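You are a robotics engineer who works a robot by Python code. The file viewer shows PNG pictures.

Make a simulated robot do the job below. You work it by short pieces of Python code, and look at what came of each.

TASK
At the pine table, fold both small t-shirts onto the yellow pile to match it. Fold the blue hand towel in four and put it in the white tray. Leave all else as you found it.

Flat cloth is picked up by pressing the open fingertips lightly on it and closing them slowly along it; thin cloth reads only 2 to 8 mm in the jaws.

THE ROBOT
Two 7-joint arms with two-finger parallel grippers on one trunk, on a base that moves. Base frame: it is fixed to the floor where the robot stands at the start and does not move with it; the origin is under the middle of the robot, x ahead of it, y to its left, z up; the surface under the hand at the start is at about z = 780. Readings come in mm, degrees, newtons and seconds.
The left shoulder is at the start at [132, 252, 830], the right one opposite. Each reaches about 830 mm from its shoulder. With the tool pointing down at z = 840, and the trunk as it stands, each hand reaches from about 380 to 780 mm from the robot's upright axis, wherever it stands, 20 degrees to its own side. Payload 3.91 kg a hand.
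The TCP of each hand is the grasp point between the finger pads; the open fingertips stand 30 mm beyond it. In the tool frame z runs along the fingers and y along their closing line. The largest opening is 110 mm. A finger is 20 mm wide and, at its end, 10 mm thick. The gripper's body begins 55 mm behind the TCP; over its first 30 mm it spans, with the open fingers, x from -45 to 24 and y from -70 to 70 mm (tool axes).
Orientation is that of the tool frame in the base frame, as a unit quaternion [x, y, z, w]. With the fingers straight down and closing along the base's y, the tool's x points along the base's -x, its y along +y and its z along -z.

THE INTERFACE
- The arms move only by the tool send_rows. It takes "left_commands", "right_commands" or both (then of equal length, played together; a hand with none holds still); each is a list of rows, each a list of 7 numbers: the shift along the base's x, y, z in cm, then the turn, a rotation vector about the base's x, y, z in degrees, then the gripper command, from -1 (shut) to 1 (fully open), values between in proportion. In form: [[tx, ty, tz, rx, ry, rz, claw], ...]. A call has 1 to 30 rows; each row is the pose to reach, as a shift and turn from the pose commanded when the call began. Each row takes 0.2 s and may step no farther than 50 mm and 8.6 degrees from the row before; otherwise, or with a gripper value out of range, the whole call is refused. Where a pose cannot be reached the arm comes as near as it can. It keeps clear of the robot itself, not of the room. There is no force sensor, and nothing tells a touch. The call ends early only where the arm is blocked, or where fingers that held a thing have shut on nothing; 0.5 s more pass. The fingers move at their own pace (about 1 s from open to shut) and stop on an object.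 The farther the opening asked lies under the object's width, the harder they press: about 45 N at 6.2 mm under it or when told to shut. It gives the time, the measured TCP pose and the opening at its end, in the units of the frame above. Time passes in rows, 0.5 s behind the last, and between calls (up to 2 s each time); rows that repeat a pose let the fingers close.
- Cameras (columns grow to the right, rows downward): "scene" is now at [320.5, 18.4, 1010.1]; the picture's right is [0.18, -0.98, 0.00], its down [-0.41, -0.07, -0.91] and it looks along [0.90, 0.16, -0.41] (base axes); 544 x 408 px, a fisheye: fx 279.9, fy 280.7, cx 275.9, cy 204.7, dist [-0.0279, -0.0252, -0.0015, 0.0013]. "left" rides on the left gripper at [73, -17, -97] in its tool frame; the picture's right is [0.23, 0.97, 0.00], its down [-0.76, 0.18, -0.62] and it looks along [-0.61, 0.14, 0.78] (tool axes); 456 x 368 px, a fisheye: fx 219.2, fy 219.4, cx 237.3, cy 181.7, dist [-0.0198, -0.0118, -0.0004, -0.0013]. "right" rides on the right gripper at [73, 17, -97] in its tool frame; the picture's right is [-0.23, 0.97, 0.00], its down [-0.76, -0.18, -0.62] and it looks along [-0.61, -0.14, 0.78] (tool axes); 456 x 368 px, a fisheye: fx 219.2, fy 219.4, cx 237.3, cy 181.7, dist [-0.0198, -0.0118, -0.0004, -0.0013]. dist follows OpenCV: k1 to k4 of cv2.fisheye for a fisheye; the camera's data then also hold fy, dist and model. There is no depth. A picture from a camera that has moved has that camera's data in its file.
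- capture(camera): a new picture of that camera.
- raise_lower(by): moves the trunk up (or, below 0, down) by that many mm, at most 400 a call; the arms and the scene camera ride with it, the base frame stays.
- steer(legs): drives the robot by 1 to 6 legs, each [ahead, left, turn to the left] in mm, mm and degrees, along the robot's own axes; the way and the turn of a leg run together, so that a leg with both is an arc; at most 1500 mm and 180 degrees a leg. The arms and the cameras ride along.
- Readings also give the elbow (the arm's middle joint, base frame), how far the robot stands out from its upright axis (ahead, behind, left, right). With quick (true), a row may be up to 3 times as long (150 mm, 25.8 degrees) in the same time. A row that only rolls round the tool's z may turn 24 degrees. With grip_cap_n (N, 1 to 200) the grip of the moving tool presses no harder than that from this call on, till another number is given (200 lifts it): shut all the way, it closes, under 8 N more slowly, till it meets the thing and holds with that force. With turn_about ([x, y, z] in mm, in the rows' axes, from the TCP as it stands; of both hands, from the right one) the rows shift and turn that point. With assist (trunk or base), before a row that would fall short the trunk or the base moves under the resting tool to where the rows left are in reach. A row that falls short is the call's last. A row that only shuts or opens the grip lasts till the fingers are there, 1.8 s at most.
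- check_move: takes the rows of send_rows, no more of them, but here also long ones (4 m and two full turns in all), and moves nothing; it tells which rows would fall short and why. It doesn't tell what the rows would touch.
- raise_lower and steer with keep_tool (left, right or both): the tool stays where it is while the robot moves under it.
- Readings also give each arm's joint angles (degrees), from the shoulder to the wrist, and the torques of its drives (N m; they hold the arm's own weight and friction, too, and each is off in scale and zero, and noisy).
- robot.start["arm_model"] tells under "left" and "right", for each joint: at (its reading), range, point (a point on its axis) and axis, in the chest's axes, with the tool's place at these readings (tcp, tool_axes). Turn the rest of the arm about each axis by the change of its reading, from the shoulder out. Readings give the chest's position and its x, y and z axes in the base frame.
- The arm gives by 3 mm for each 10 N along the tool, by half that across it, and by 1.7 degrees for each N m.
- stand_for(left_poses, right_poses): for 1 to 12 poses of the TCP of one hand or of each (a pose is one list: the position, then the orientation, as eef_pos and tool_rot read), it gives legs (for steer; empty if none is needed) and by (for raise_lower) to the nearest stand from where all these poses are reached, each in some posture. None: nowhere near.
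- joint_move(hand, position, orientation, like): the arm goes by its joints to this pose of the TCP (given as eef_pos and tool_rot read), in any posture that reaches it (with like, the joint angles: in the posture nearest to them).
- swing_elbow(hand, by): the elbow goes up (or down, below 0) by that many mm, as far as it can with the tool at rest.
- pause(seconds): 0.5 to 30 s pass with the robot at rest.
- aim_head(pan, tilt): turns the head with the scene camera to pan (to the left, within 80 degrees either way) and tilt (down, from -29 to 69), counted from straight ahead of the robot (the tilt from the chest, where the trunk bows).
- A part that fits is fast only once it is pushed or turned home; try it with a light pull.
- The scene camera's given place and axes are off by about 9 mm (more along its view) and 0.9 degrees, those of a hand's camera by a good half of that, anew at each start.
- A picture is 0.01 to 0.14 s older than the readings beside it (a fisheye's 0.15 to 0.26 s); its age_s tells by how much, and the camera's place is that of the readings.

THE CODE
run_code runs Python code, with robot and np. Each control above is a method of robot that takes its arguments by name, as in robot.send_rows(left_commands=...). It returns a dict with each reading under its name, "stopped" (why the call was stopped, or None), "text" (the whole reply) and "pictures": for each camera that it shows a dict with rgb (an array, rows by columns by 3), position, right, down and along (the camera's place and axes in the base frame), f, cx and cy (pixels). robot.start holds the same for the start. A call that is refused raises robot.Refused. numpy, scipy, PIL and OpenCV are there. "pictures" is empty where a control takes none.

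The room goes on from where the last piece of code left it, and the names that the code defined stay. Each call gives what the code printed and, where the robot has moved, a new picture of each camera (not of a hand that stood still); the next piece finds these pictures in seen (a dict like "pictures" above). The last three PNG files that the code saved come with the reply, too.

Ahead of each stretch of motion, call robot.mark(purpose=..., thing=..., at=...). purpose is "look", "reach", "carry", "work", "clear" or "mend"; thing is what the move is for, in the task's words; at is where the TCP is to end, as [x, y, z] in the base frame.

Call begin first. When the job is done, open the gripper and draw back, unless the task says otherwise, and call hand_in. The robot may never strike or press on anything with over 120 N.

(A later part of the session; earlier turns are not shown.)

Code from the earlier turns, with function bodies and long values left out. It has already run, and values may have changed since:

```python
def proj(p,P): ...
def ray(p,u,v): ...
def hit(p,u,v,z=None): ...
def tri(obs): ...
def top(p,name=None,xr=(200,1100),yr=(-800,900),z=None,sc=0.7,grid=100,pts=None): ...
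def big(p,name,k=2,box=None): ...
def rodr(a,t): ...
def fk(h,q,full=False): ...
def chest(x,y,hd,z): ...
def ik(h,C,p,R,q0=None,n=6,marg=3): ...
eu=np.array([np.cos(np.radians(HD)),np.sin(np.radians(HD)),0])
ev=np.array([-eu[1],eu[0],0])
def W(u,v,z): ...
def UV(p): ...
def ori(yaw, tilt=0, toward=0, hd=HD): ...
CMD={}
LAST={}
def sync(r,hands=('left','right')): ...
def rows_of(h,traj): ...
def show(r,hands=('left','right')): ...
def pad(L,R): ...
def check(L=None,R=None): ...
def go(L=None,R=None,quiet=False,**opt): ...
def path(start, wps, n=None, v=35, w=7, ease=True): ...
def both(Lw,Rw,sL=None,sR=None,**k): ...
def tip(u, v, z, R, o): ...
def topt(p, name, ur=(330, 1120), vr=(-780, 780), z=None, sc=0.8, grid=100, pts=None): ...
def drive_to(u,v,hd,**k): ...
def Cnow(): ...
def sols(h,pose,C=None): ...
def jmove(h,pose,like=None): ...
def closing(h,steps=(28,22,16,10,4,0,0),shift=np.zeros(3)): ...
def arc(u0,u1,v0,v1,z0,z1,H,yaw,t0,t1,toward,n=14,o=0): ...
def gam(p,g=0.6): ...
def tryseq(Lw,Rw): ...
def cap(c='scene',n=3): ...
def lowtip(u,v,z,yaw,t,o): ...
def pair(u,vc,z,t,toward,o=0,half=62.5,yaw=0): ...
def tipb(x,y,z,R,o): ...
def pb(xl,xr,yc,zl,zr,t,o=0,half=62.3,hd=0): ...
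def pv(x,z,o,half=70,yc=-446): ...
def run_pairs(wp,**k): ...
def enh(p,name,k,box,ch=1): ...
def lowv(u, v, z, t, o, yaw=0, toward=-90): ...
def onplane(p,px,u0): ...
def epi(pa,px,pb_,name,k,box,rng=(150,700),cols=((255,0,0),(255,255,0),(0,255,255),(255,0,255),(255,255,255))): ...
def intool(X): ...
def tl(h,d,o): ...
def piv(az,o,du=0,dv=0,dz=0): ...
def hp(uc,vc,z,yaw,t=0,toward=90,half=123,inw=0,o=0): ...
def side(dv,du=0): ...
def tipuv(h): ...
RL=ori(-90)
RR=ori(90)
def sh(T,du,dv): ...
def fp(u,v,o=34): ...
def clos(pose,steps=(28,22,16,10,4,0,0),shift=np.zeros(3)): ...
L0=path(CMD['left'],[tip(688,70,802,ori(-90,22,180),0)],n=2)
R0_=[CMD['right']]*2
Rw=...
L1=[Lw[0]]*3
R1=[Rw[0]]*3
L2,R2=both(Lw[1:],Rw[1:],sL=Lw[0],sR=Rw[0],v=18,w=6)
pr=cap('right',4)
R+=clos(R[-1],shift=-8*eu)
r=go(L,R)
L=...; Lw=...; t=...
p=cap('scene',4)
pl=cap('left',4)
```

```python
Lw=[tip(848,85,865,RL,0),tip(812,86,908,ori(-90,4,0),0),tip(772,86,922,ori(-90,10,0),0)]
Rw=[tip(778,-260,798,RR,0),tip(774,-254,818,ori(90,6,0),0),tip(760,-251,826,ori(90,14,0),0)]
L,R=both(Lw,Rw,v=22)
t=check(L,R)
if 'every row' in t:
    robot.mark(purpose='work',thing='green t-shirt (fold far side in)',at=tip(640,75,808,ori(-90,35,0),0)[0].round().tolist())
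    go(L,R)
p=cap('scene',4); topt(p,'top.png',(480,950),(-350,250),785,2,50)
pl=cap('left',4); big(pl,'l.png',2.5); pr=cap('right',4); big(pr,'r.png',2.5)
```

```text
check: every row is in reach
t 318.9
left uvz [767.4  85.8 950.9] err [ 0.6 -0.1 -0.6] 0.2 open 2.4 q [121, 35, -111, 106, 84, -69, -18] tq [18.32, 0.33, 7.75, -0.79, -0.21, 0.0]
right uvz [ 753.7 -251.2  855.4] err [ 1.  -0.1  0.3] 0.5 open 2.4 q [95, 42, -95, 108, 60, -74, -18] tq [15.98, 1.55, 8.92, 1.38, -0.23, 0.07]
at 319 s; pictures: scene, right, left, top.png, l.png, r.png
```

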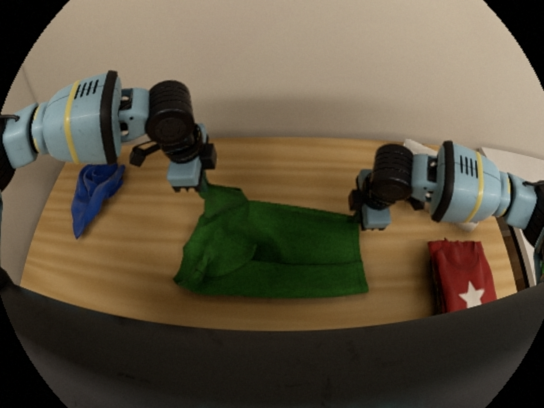

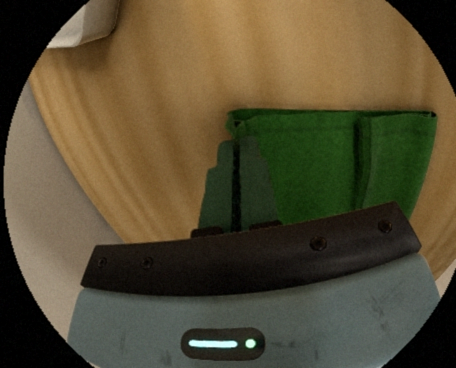

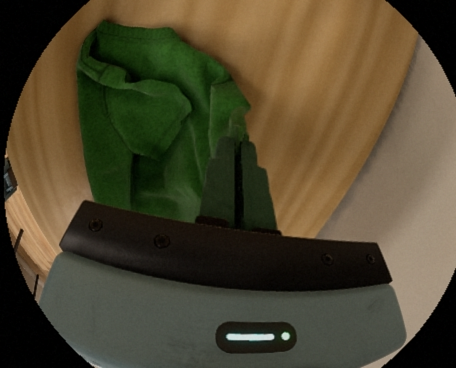

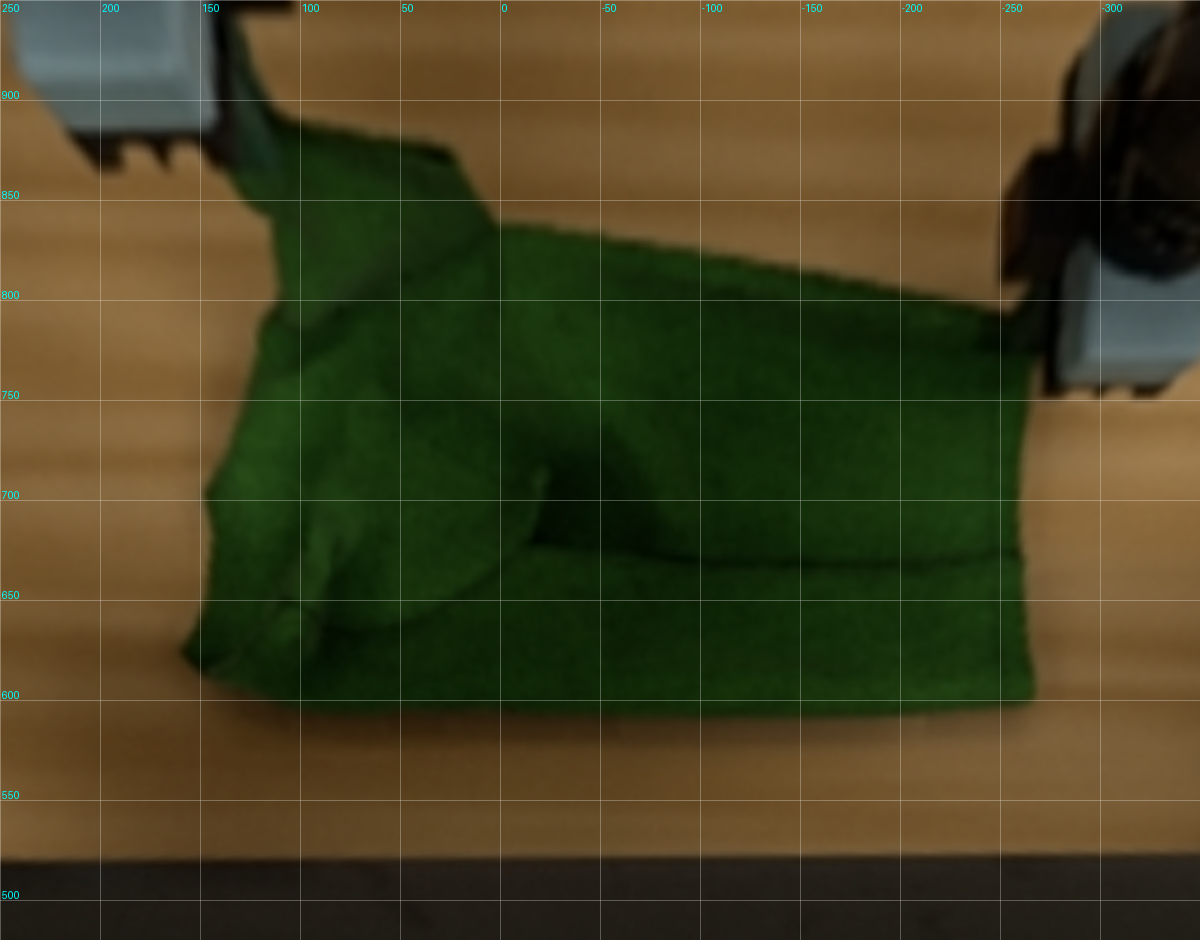

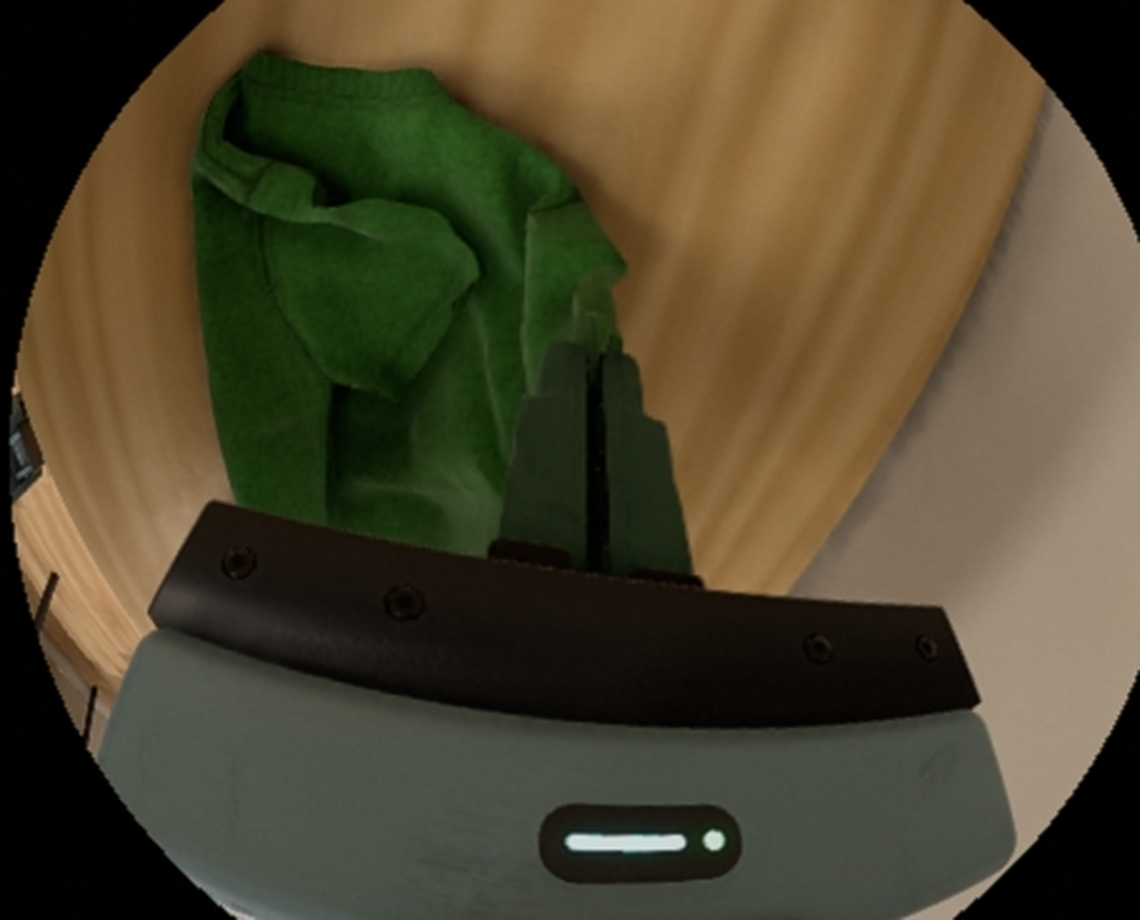

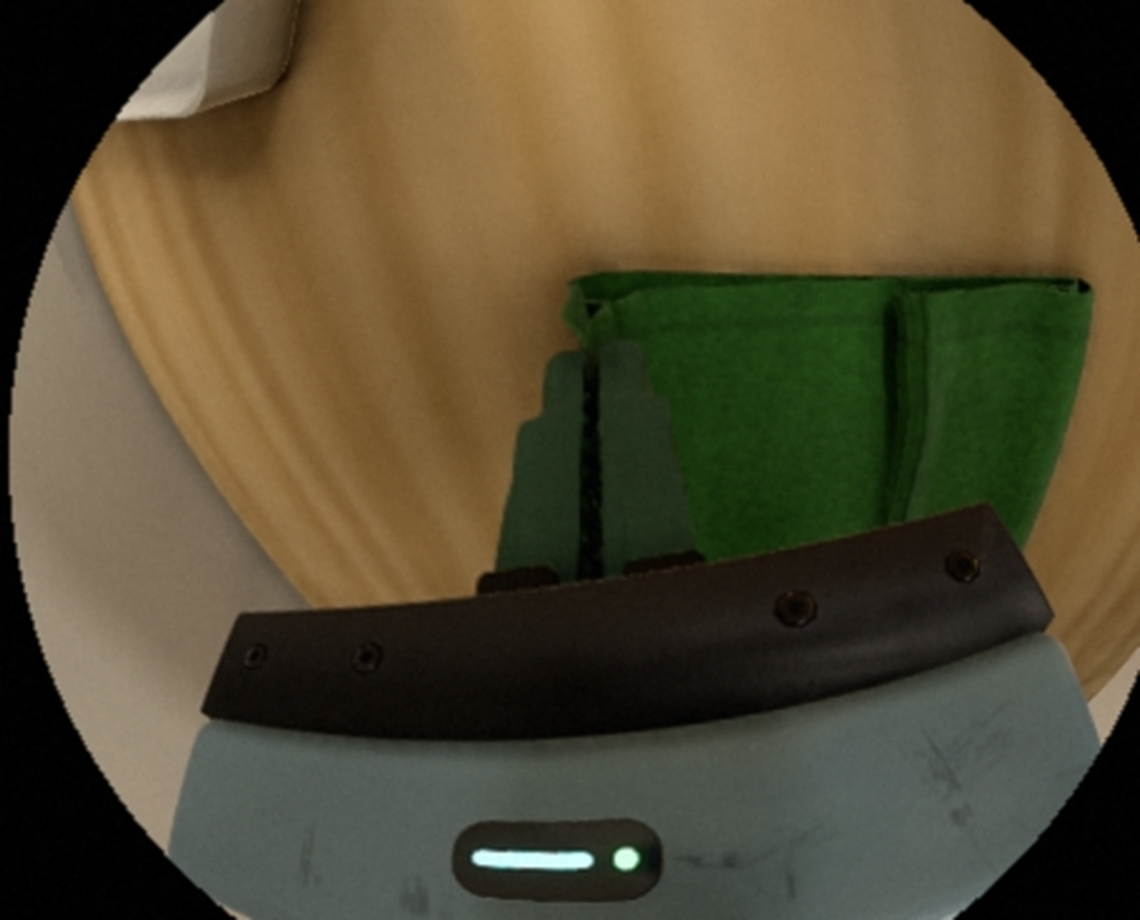

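```python
print('hem near',UV(hit(pr,1092/2.5,290/2.5,784)),'shoulder near',UV(hit(pl,205/2.5,380/2.5,786)),UV(hit(pl,233/2.5,495/2.5,786)))
Lw=[tip(722,84,900,ori(-90,18,0),0),tip(672,80,858,ori(-90,27,0),0),tip(640,76,812,ori(-90,35,0),0)]
Rw=[tip(754,-248,820,ori(90,21,0),0),tip(747,-245,811,ori(90,28,0),0),tip(741,-243,801,ori(90,35,0),0)]
L,R=both(Lw,Rw,v=22)
t=check(L,R)
if 'every row' in t: go(L,R)
p=cap('scene',4); topt(p,'top.png',(480,950),(-350,250),785,2,50)
pl=cap('left',4); pr=cap('right',4)
topt(pl,'tl.png',(540,860),(-60,220),786,2.5,20)
topt(pr,'tr.png',(540,860),(-340,-60),785,2.5,20)
```

```text
hem near [ 589. -257.  784.] shoulder near [586.4 -16.4 786. ] [ 587.3 -110.2  786. ]
check: every row is in reach
t 322.0
left uvz [623.6  75.7 836.4] err [ 0.9 -0.2 -0.2] 0.2 open 2.4 q [102, 33, -127, 135, 20, -84, 30] tq [12.55, 0.06, 5.54, 3.6, -0.44, -0.47]
right uvz [ 724.7 -243.6  825. ] err [ 0.9 -0.5 -0.6] 0.2 open 2.4 q [85, 44, -100, 119, 23, -73, 1] tq [13.86, 2.68, 7.99, 3.33, -0.53, -0.01]
at 322 s; pictures: scene, right, left, top.png, tl.png, tr.png
```

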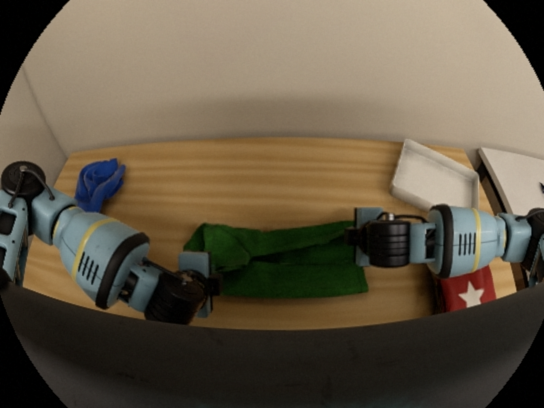

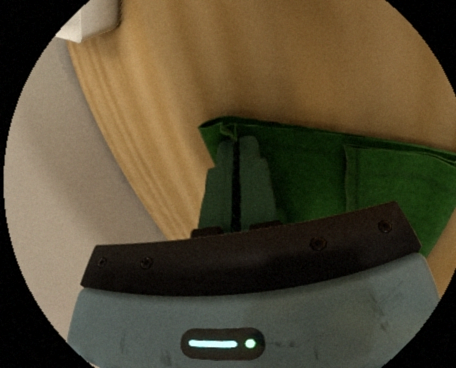

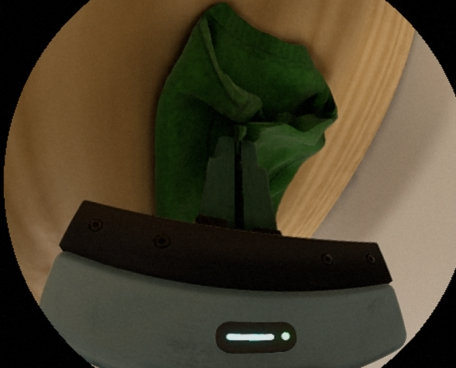

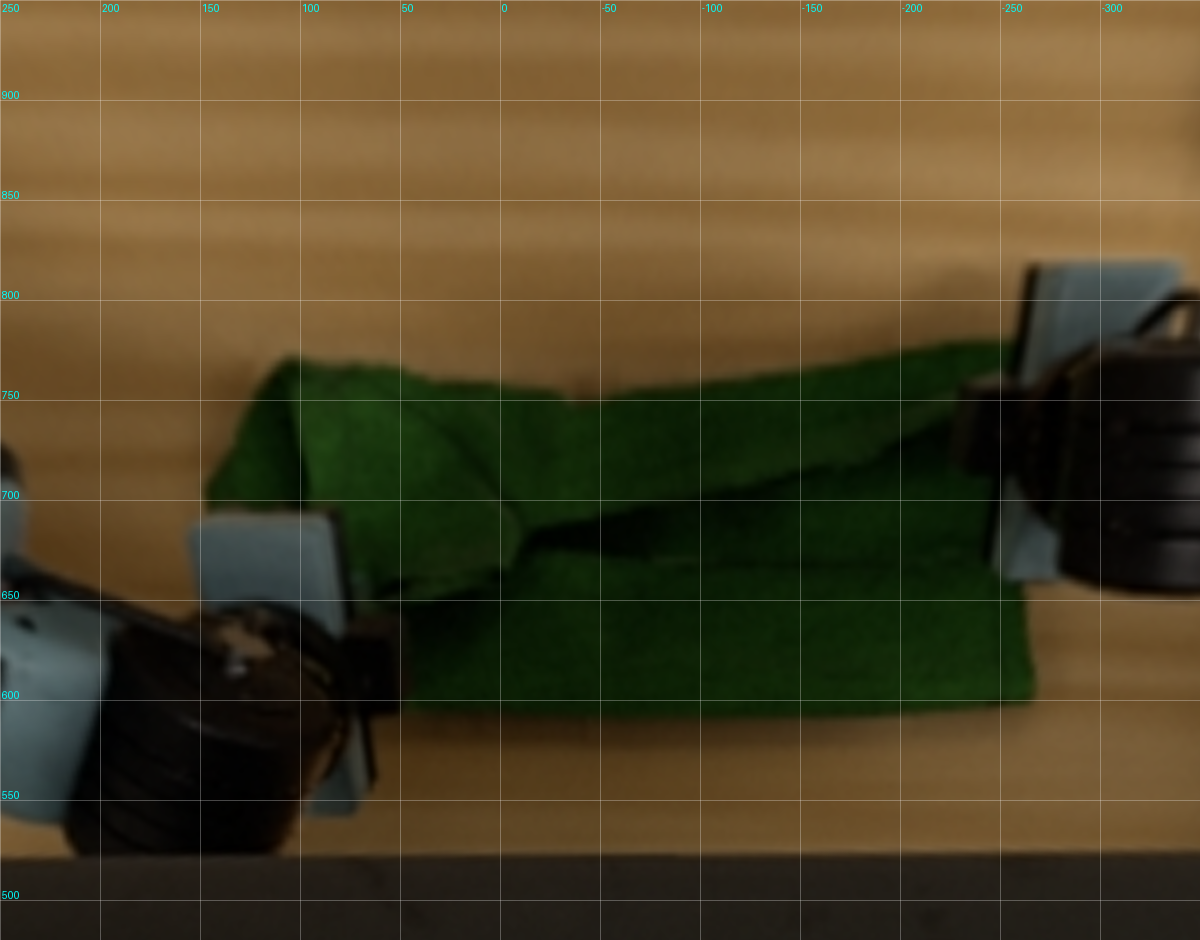

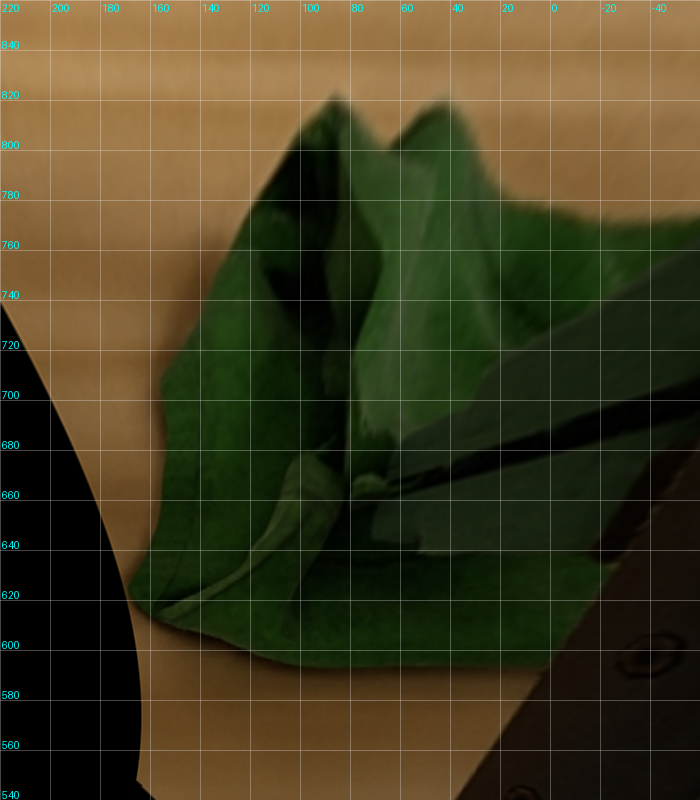

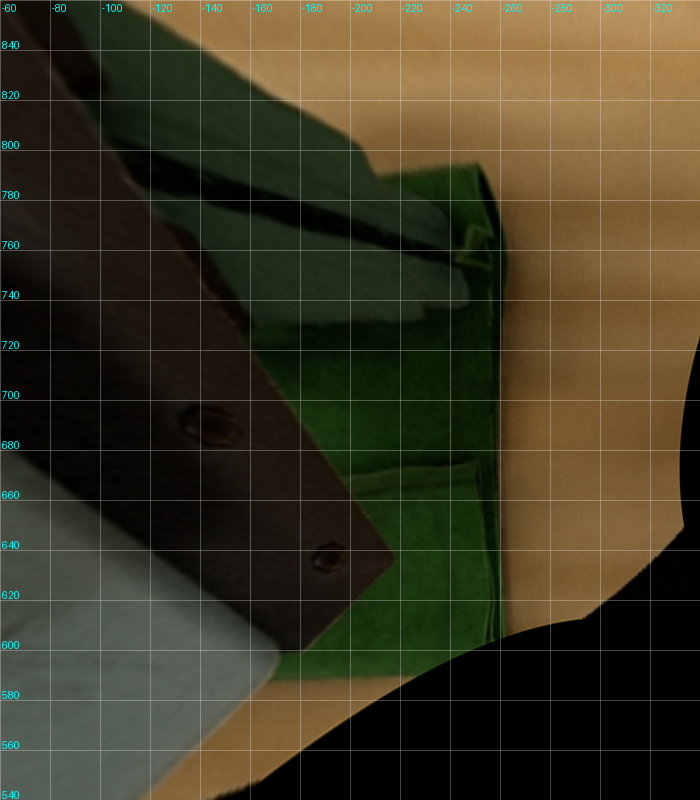

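```python
L,R=both([tip(652,77,818,ori(-90,35,0),0),tip(663,78,814,ori(-90,35,0),0)],[tip(731,-243,800,ori(90,35,0),0)],n=5)
go(L,R)
p=cap('scene',4); topt(p,'top.png',(480,950),(-350,250),785,2,50)
pl=cap('left',4); big(pl,'l.png',2.5)
```

```text
t 323.5
left uvz [647.   78.2 838.1] err [ 1.2  0.3 -0.5] 0.1 open 2.4 q [104, 33, -127, 132, 22, -80, 28] tq [12.9, 0.97, 5.75, 2.68, -0.54, -0.36]
right uvz [ 714.7 -243.5  824.3] err [ 0.9 -0.4 -0.3] 0.2 open 2.4 q [86, 44, -102, 121, 22, -74, 3] tq [13.5, 2.9, 7.87, 3.09, -0.51, 0.05]
at 324 s; pictures: scene, right, left, top.png, l.png
```

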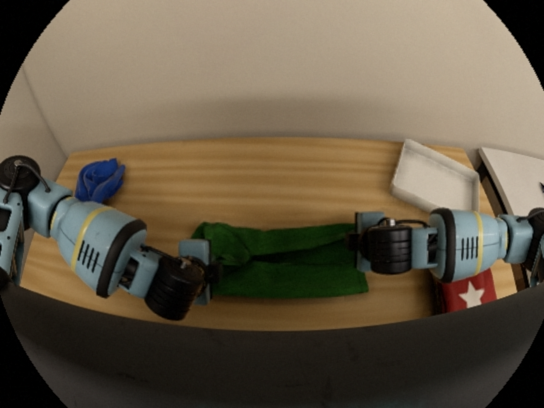

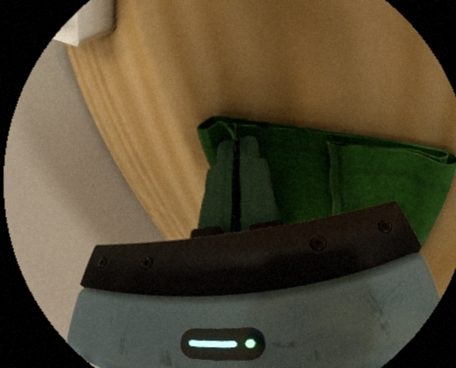

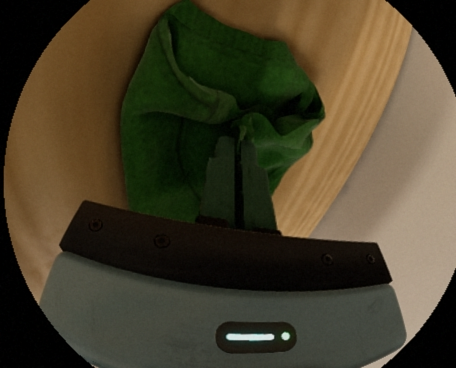

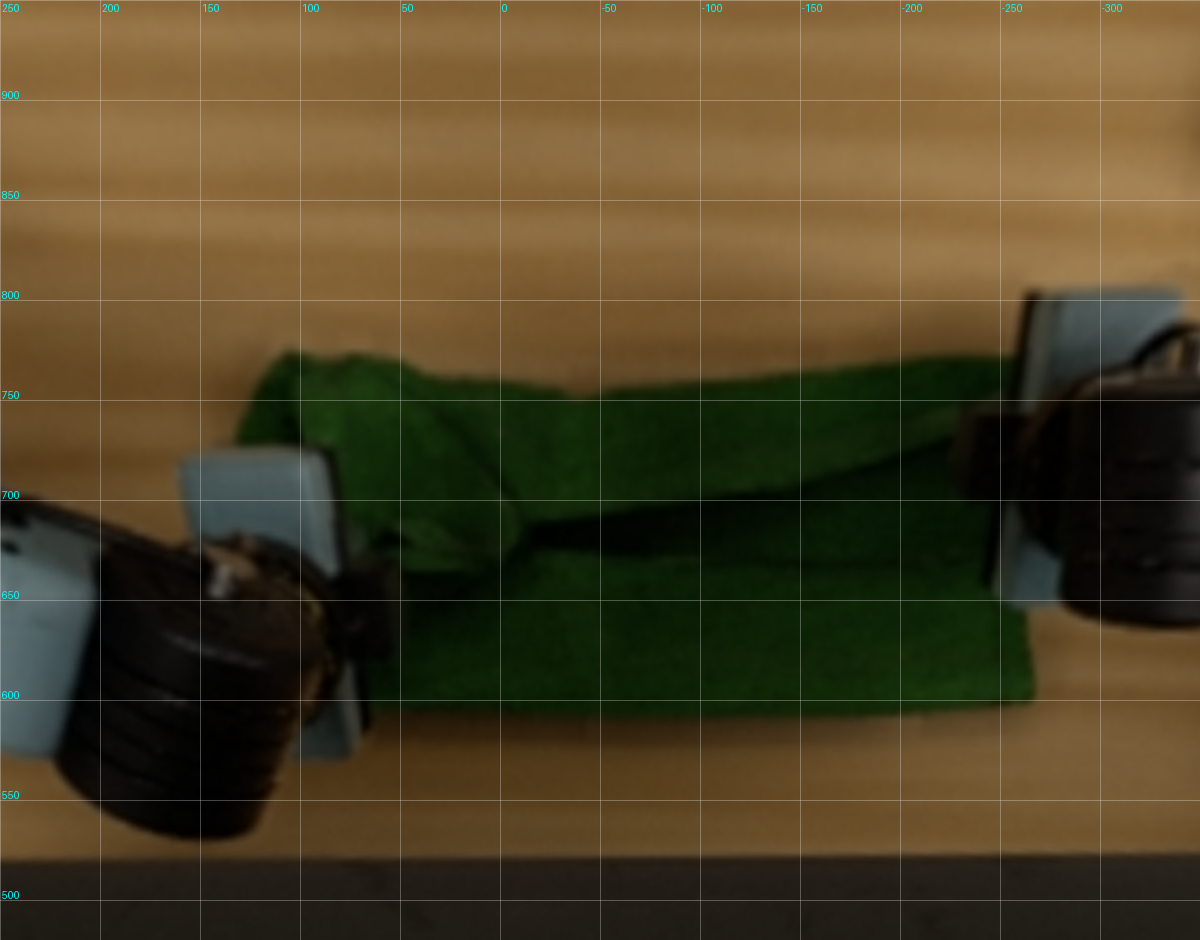

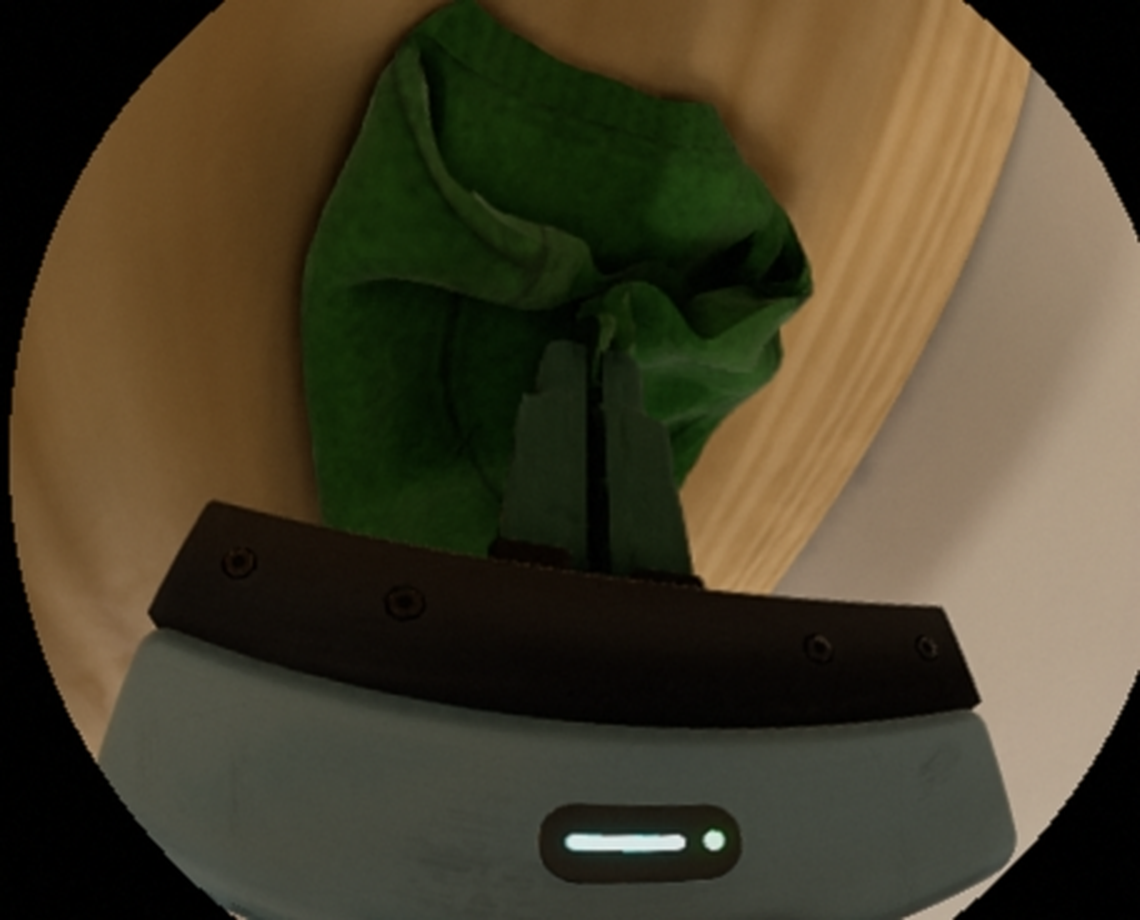

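```python
L0=path(CMD['left'],[tip(644,77,812,ori(-90,35,0),0)],n=3)
R0_=path(CMD['right'],[tip(729,-243,800,ori(90,35,0),0)],n=3)
Lw=[tip(642,77,812,ori(-90,34,0),22),tip(622,76,808,ori(-90,26,0),22),tip(600,76,809,ori(-90,18,0),22),tip(596,76,860,ori(-90,6,0),34),tip(610,70,905,ori(-90,0,0),34)]
Rw=[tip(727,-243,800,ori(90,34,0),22),tip(706,-243,797,ori(90,26,0),22),tip(682,-243,799,ori(90,18,0),22),tip(665,-250,850,ori(90,6,0),34),tip(650,-262,880,ori(90,0,0),34)]
L2,R2=both(Lw[1:],Rw[1:],sL=Lw[0],sR=Rw[0],v=20,w=6)
L=L0+[Lw[0]]*3+L2; R=R0_+[Rw[0]]*3+R2
t=check(L,R)
if 'every row' in t:
    robot.mark(purpose='clear',thing='green t-shirt (lay the far flap flat)',at=L[-1][0].round().tolist())
    go(L,R)
    p=cap('scene',4); topt(p,'top.png',(480,950),(-350,250),785,2,50)
    pl=cap('left',4); pr=cap('right',4)
    big(pl,'l.png',2.5)
    topt(pr,'tr.png',(540,860),(-340,-20),785,2.5,20)
```

```text
check: every row is in reach
t 327.4
left uvz [610.5  71.  934.6] err [ 0.4  1.1 -0.4] 0.3 open 33.2 q [120, 38, -113, 130, 84, -72, 2] tq [13.8, -0.09, 6.78, 0.62, 0.0, -0.04]
right uvz [ 649.9 -261.9  910.6] err [-0.1  0.1  0.6] 0.2 open 34.4 q [98, 49, -92, 124, 76, -85, -14] tq [14.14, 1.38, 8.59, 1.25, -0.01, 0.02]
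at 327 s; pictures: scene, right, left, top.png, l.png, tr.png
```

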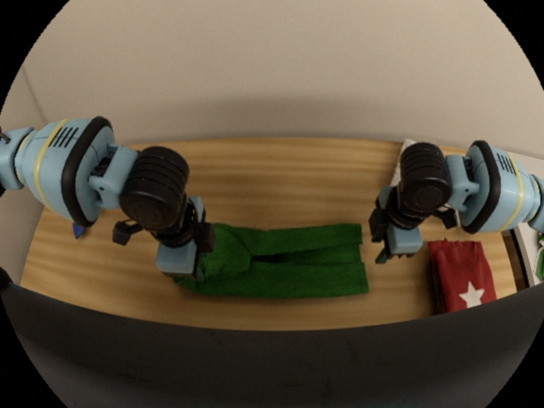

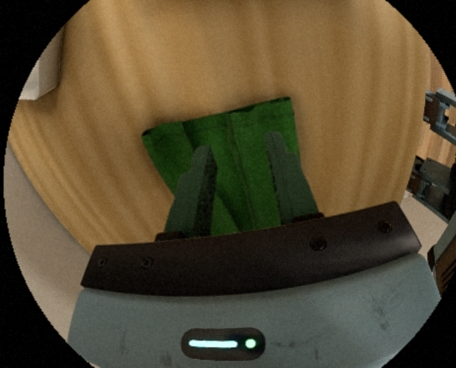

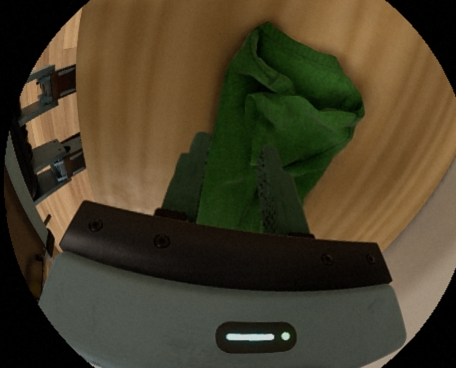

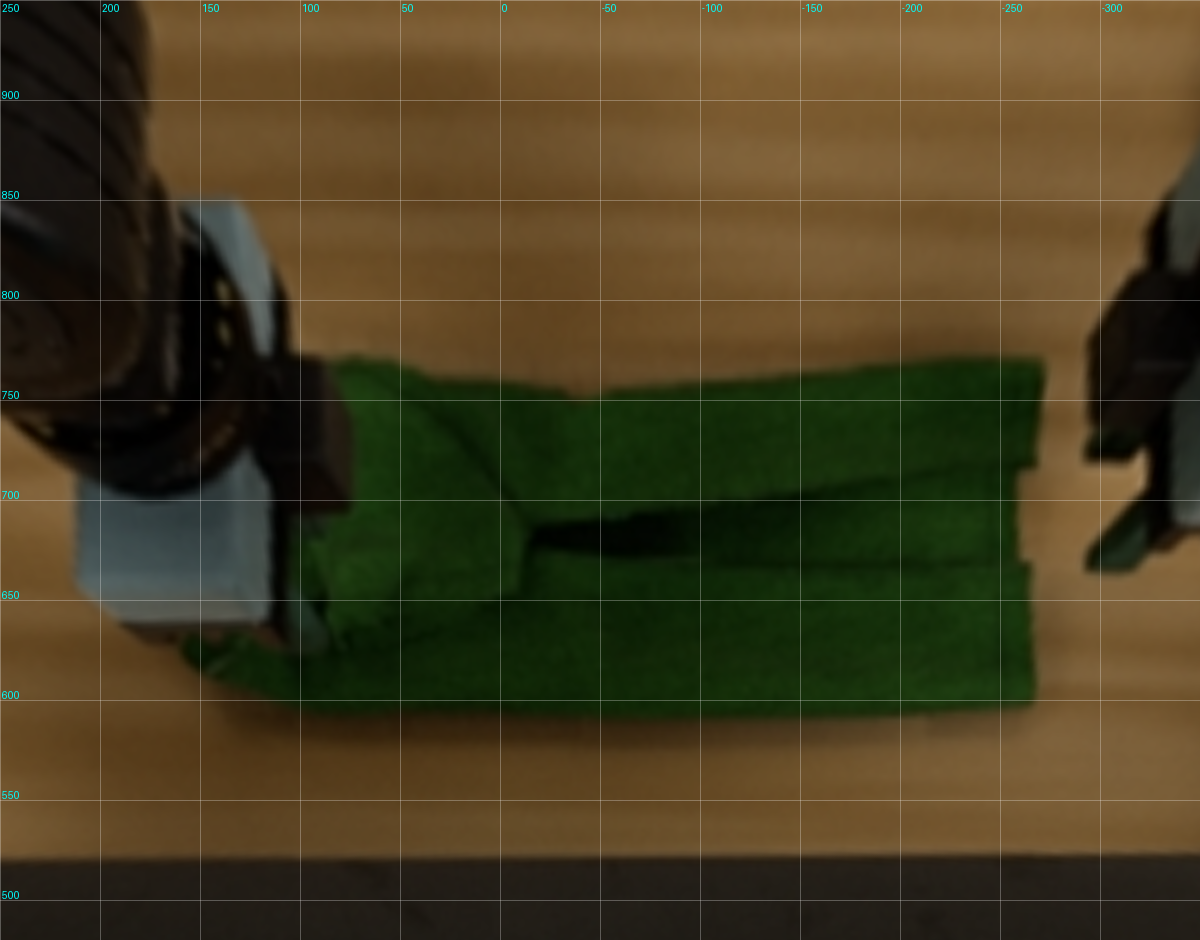

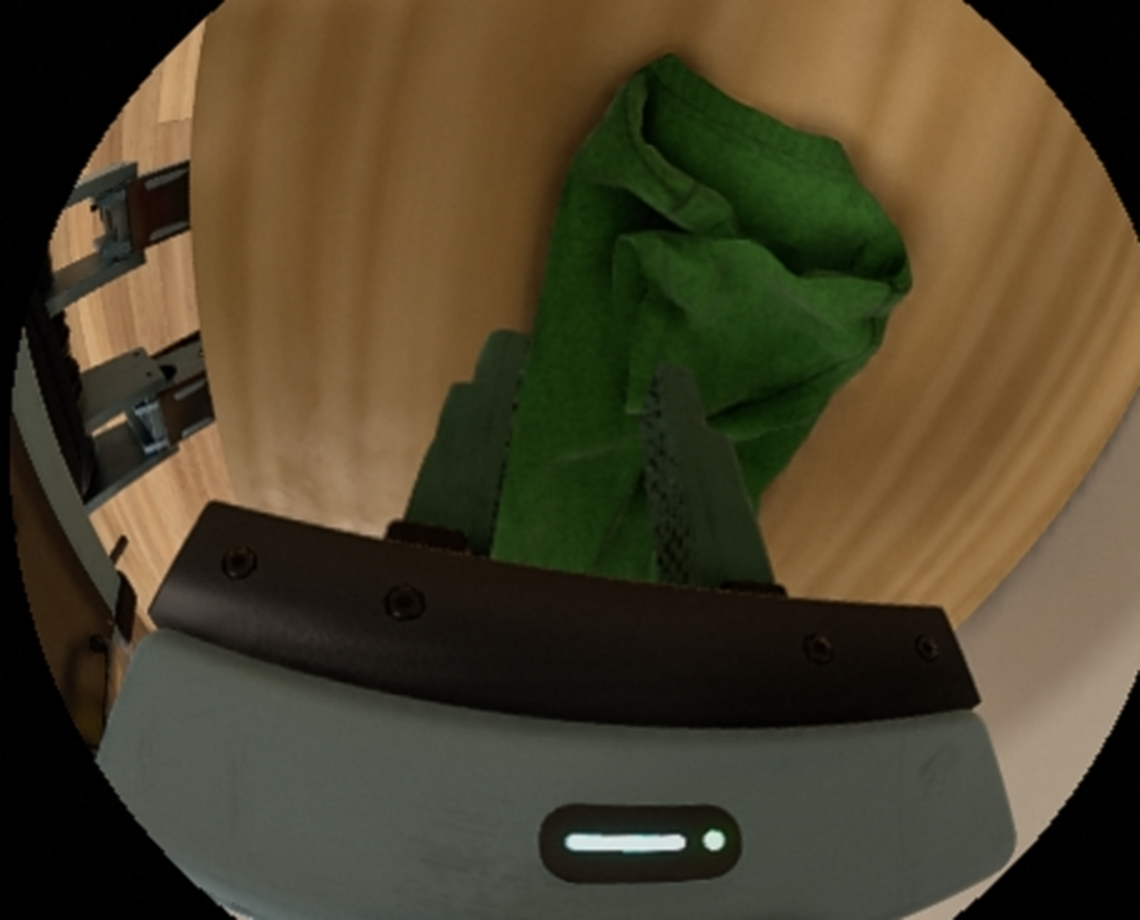

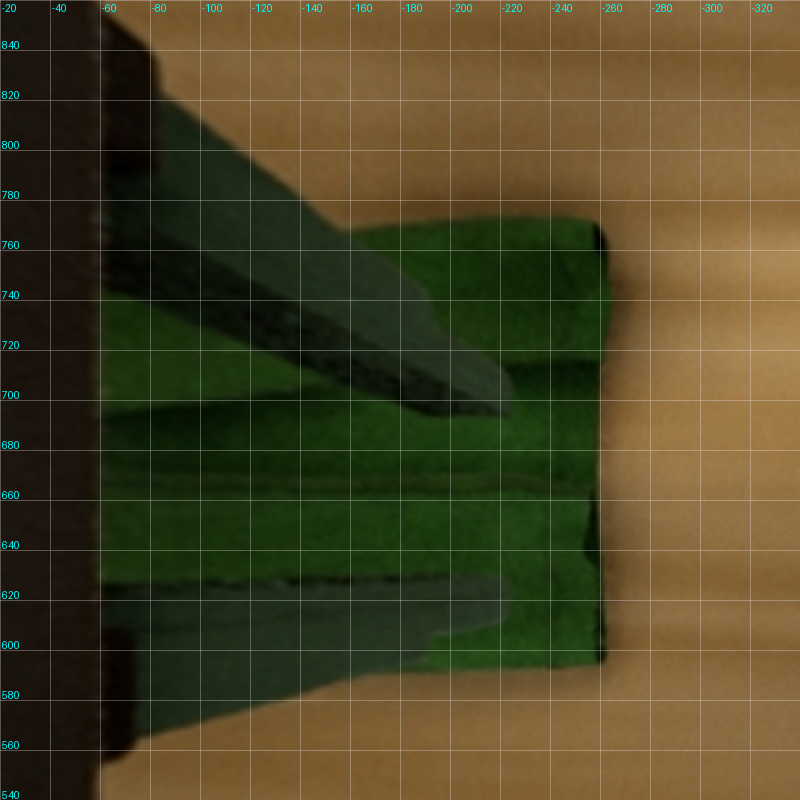

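```python
A=ori(-180); B=ori(0)
uc=683
Lw=[tip(700,-60,915,ori(-130),38),tip(uc+62,-200,880,ori(-172),40),tip(uc+62,-243,825,A,40),tip(uc+62,-243,779,A,40)]
Rw=[tip(625,-290,890,ori(50),38),tip(uc-66,-262,870,ori(8),40),tip(uc-62,-243,825,B,40),tip(uc-62,-243,780.5,B,40)]
L,R=both(Lw,Rw)
t=check(L,R)
# whole fold without moving the base?
La=arc(uc+62,uc+62,-235,110,779,813,130,-180,0,35,-90,n=16); Ra=arc(uc-62,uc-62,-235,110,780.5,813,130,0,0,35,-90,n=16)
t=check(L+La,R+Ra)
```

```text
check: left hand would fall short: row 16, 17, 18, 19 (row 16: the arm would meet the robot's body; short by 34.0 mm and 3.0 degrees; no clear posture reaches the last pose from here; it does with the base 0.0 mm ahead and -100.0 to the left; it does with the tool turned by [-30.0, -3.0, 0.0] degrees about the base axes; with assist the robot looks for a place from which the rows are in reach)
check: left hand would fall short: row 14, 15, 16, 17 (row 14: the arm would meet the robot's body; short by 34.0 mm and 3.0 degrees; another posture of the arm reaches the last pose; with assist the robot looks for a place from which the rows are in reach)
right hand would fall short: row 26, 27, 28, 29, 30 (row 26: the arm would meet the robot's body; short by 23.0 mm and 2.0 degrees; no clear posture reaches the last pose from here; it does with the base 0.0 mm ahead and 300.0 to the left; with assist the robot looks for a place from which the rows are in reach)
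at 327 s; pictures: scene
```

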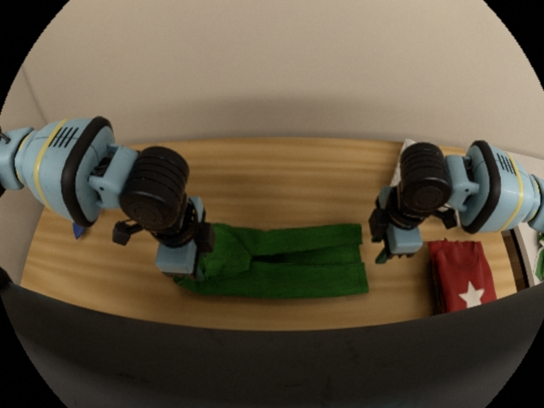

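```python
import io,contextlib
def baseuv():
    x,y,h=LAST['robot x, y, heading']; return UV([x,y])[:2]
def emu(Lw,Rw,ub,vb,verbose=False):
    b0=baseuv(); du,dv=b0[0]-ub,b0[1]-vb
    Ls=sh(Lw,du,dv) if Lw else None; Rs=sh(Rw,du,dv) if Rw else None
    if Ls and Rs: L,R=both(Ls,Rs,v=60,w=15)
    elif Ls: L,R=path(CMD['left'],Ls,v=60,w=15),None
    else: L,R=None,path(CMD['right'],Rs,v=60,w=15)
    with contextlib.redirect_stdout(io.StringIO()): t=check(L,R)
    return 'OK' if 'every row' in t else (t if verbose else ' | '.join(x[:110] for x in t.split('\n')))
gL=[tip(uc+62,-200,880,ori(-172),40),tip(uc+62,-243,825,A,40),tip(uc+62,-243,779,A,40),tip(uc+62,-170,885,A,0)]
gR=[tip(uc-66,-262,870,ori(8),40),tip(uc-62,-243,825,B,40),tip(uc-62,-243,780.5,B,40),tip(uc-62,-170,885,B,0)]
for ub in (170,200,230,267):
    for vb in (-120,-150,-180):
        print(ub,vb,emu(gL,gR,ub,vb))
```

```text
170 -120 left hand would fall short: row 8, 9, 10, 11, 12 (row 8: the arm would meet the robot's body; short by 46.0 mm | right hand would fall short: row 12 (row 12: the arm would meet the other arm; short by 7.0 mm and 0.0 degrees
170 -150 left hand would fall short: row 8, 9, 10, 11 (row 8: the arm would meet the robot's body; short by 12.0 mm and | right hand would fall short: row 12 (row 12: the arm would meet the other arm; short by 47.0 mm and 0.0 degree
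170 -180 left hand would fall short: row 9, 10 (row 9: the arm would meet the other arm; short by 20.0 mm and 1.0 degre | right hand would fall short: row 11 (row 11: the arm would meet the other arm; short by 20.0 mm and 0.0 degree
200 -120 left hand would fall short: row 8, 9, 10, 11 (row 8: the arm would meet the robot's body; short by 14.0 mm and
200 -150 left hand would fall short: row 9, 10 (row 9: the arm would meet the robot's body; short by 9.0 mm and 1.0 deg
200 -180 OK
230 -120 left hand would fall short: row 9, 10 (row 9: the arm would meet the robot's body; short by 27.0 mm and 2.0 de
230 -150 OK
230 -180 OK
267 -120 OK
267 -150 OK
267 -180 OK
at 327 s; pictures: scene
```

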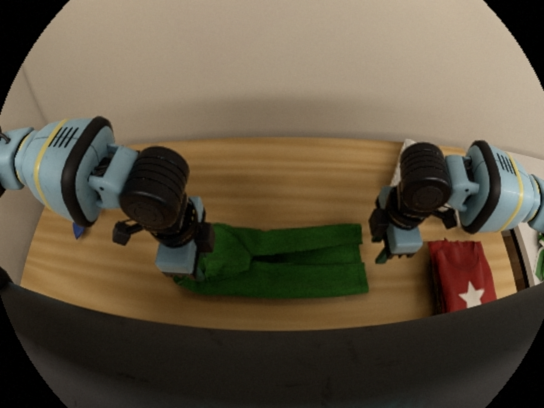

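```python
def fp2(v,z,t,o): return tip(uc+62,v,z,ori(-180,t,-90),o),tip(uc-62,v,z,ori(0,t,-90),o)
for ub,vb0,step in ((250,-140,190),(250,-140,230),(250,-140,260),(230,-160,230),(230,-160,260),(267,-130,230),(267,-130,260)):
    seq=[fp2(-170+step,890,5,0),fp2(max(95,-170+step),850,22,0),fp2(113,813,35,0),fp2(145,815,25,16),fp2(175,870,10,30)]
    Lw_=sh(gL,0,step)+[s[0] for s in seq]; Rw_=sh(gR,0,step)+[s[1] for s in seq]
    print(ub,vb0,step,emu(Lw_,Rw_,ub,vb0+step))
```

```text
250 -140 190 right hand would fall short: row 15, 16 (row 15: the arm would meet the robot's body; short by 10.0 mm and 3.0
250 -140 230 OK
250 -140 260 OK
230 -160 230 OK
230 -160 260 OK
267 -130 230 OK
267 -130 260 OK
at 327 s; pictures: scene
```

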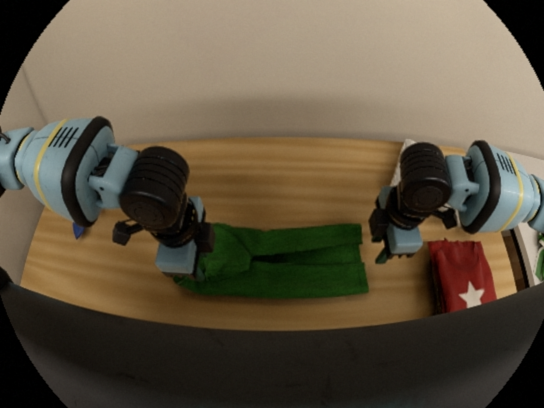

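```python
robot.mark(purpose='reach',thing='green t-shirt (hem, for the half fold)',at=tip(uc+62,-243,779,A,40)[0].round().tolist())
drive_to(250,-140,5.5)
print(tipuv('left'),tipuv('right'))
Lw=[tip(700,-90,910,ori(-135),38),tip(uc+62,-205,875,ori(-174),40),tip(uc+62,-243,825,A,40)]
Rw=[tip(620,-315,880,ori(45),38),tip(uc-64,-268,862,ori(6),40),tip(uc-62,-243,825,B,40)]
L,R=both(Lw,Rw,w=8)
t=check(L,R)
if 'every row' in t:
    go(L,R)
    pl=cap('left',4); pr=cap('right',4)
    def fpv(u,v,o=40): return [(u+b_,v+a) for a in (-o/2-10,-o/2,o/2,o/2+10) for b_ in (-10,10)]
    topt(pl,'tl.png',(570,800),(-330,-150),785,4,20,pts=fpv(uc+62,-243))
    topt(pr,'tr.png',(570,800),(-330,-150),785,4,20,pts=fpv(uc-62,-243))
```

```text
stopped None base uv [ 247.9 -139.8] heading 5.7 t 329.0
[5.927e+02 9.000e-01 9.048e+02] [ 632.1 -331.3  879.9]
check: every row is in reach
t 332.6
left uvz [ 744.4 -242.8  854.6] err [-0.7  0.2 -0.4] 0.3 open 39.2 q [103, -12, -107, 56, 92, -73, -112] tq [19.24, -1.09, 6.31, -0.31, 0.0, 0.01]
right uvz [ 621.6 -242.   854.9] err [ 0.5  1.1 -0.1] 0.4 open 40.4 q [87, 33, -90, 117, 66, -88, 85] tq [14.3, 1.84, 8.4, 3.24, -0.02, 0.12]
at 333 s; pictures: scene, right, left, tl.png, tr.png
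```

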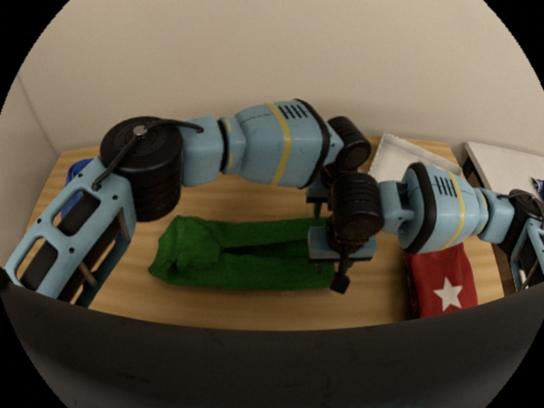

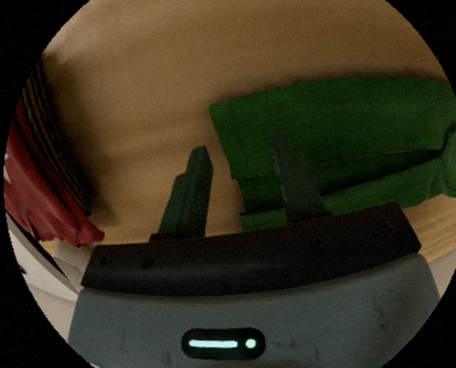

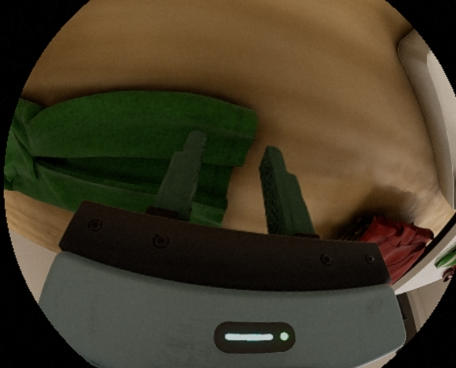

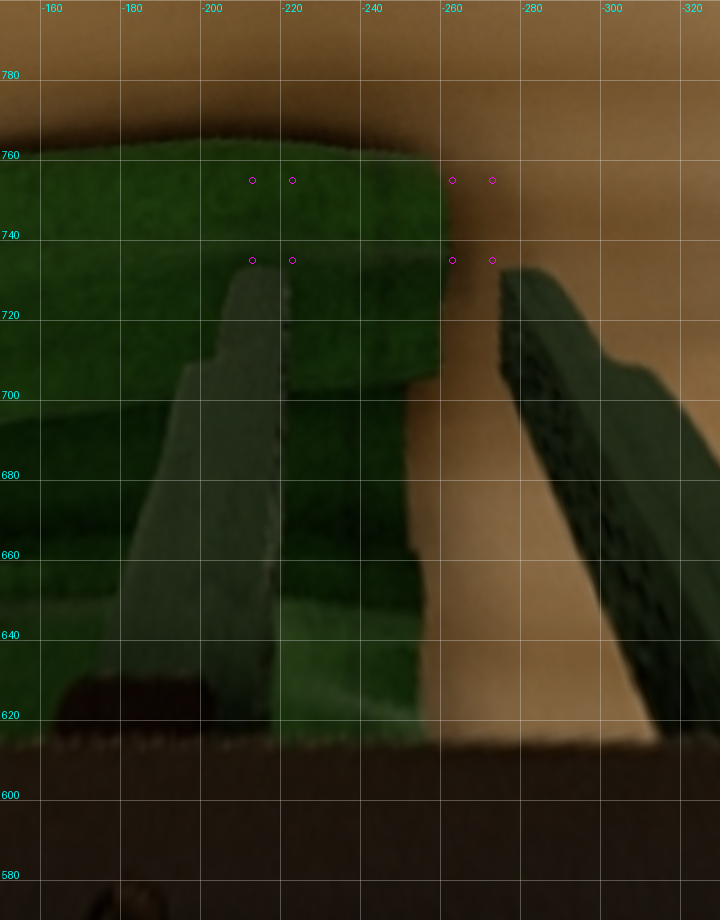

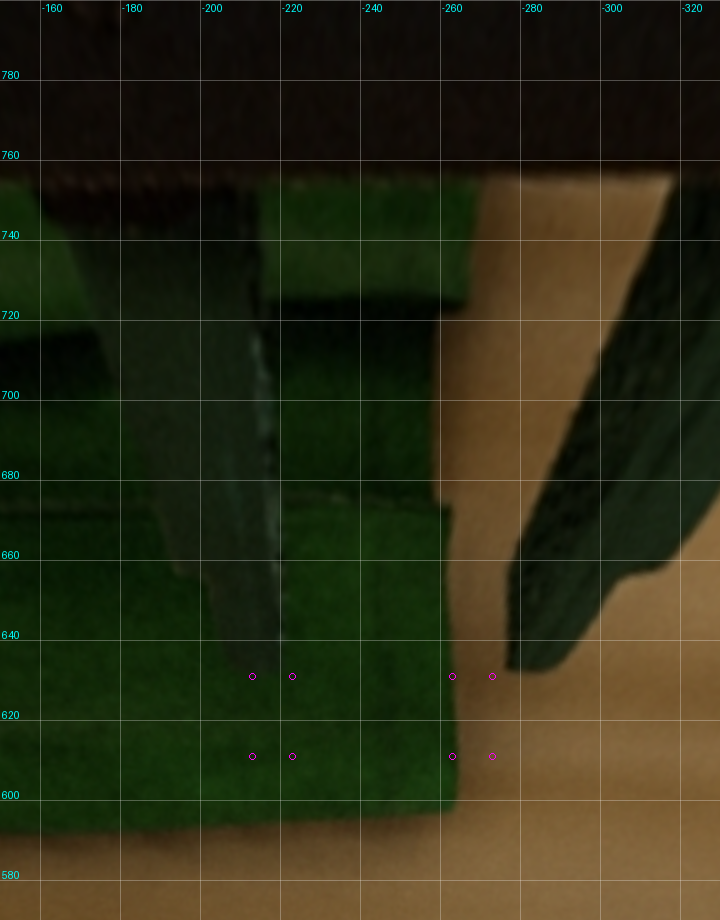

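```python
uc=680
L,R=both([tip(uc+62,-244,779,A,40)],[tip(uc-62,-246,780.5,B,40)],n=4)
st=(34,28,22,16,10,4,0,0)
L+=clos(L[-1],st,shift=8*ev); R+=clos(R[-1],st,shift=9*ev)
r=go(L,R)
```

```text
t 339.8
left uvz [ 742.7 -237.6  814.5] err [ 0.9 -1.5  5.5] 0.3 open 3.6 q [99, -12, -109, 53, 90, -69, -113] tq [13.28, -0.74, 2.9, -0.35, 0.12, -0.43]
right uvz [ 618.3 -237.   814.7] err [0.3 0.1 4.2] 0.4 open 4.0 q [83, 31, -92, 114, 61, -85, 84] tq [10.85, 0.92, 5.47, 2.65, 0.32, 0.27]
at 340 s; pictures: scene, right, left
```

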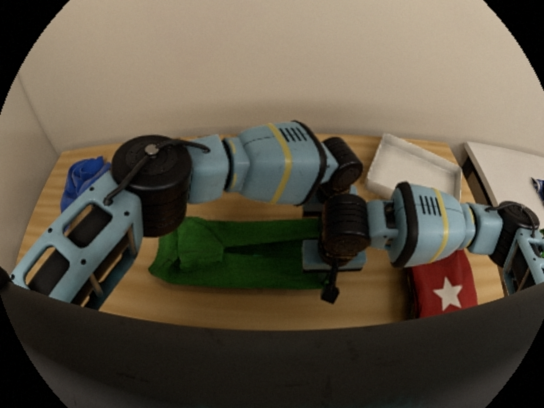

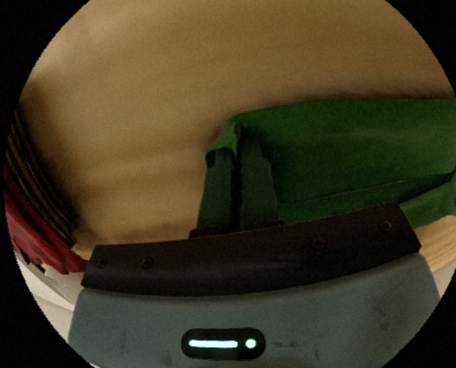

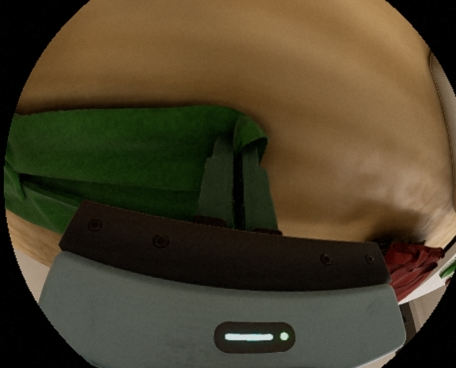

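```python
robot.mark(purpose='work',thing='green t-shirt (fold hem up to the collar)',at=fp2(113,813,35,0)[0][0].round().tolist())
L,R=run_pairs([fp2(-226,820,0,0),fp2(-200,862,2,0),fp2(-170,888,5,0)],v=25)
t=check(L,R)
if 'every row' in t:
    go(L,R)
    pl=cap('left',4); pr=cap('right',4); big(pl,'l.png',2.2); big(pr,'r.png',2.2)
```

```text
check: every row is in reach
t 341.9
left uvz [ 741.9 -167.2  918.3] err [-0.1  0.2  0.4] 0.3 open 3.6 q [110, 7, -104, 81, 93, -72, -107] tq [19.24, -0.26, 8.06, -0.73, 0.16, -0.06]
right uvz [ 618.1 -167.1  918.3] err [0.1 0.3 0.4] 0.2 open 4.0 q [93, 17, -86, 112, 74, -100, 93] tq [15.42, 0.44, 8.58, 2.56, -0.02, 0.04]
at 342 s; pictures: scene, right, left, l.png, r.png
```

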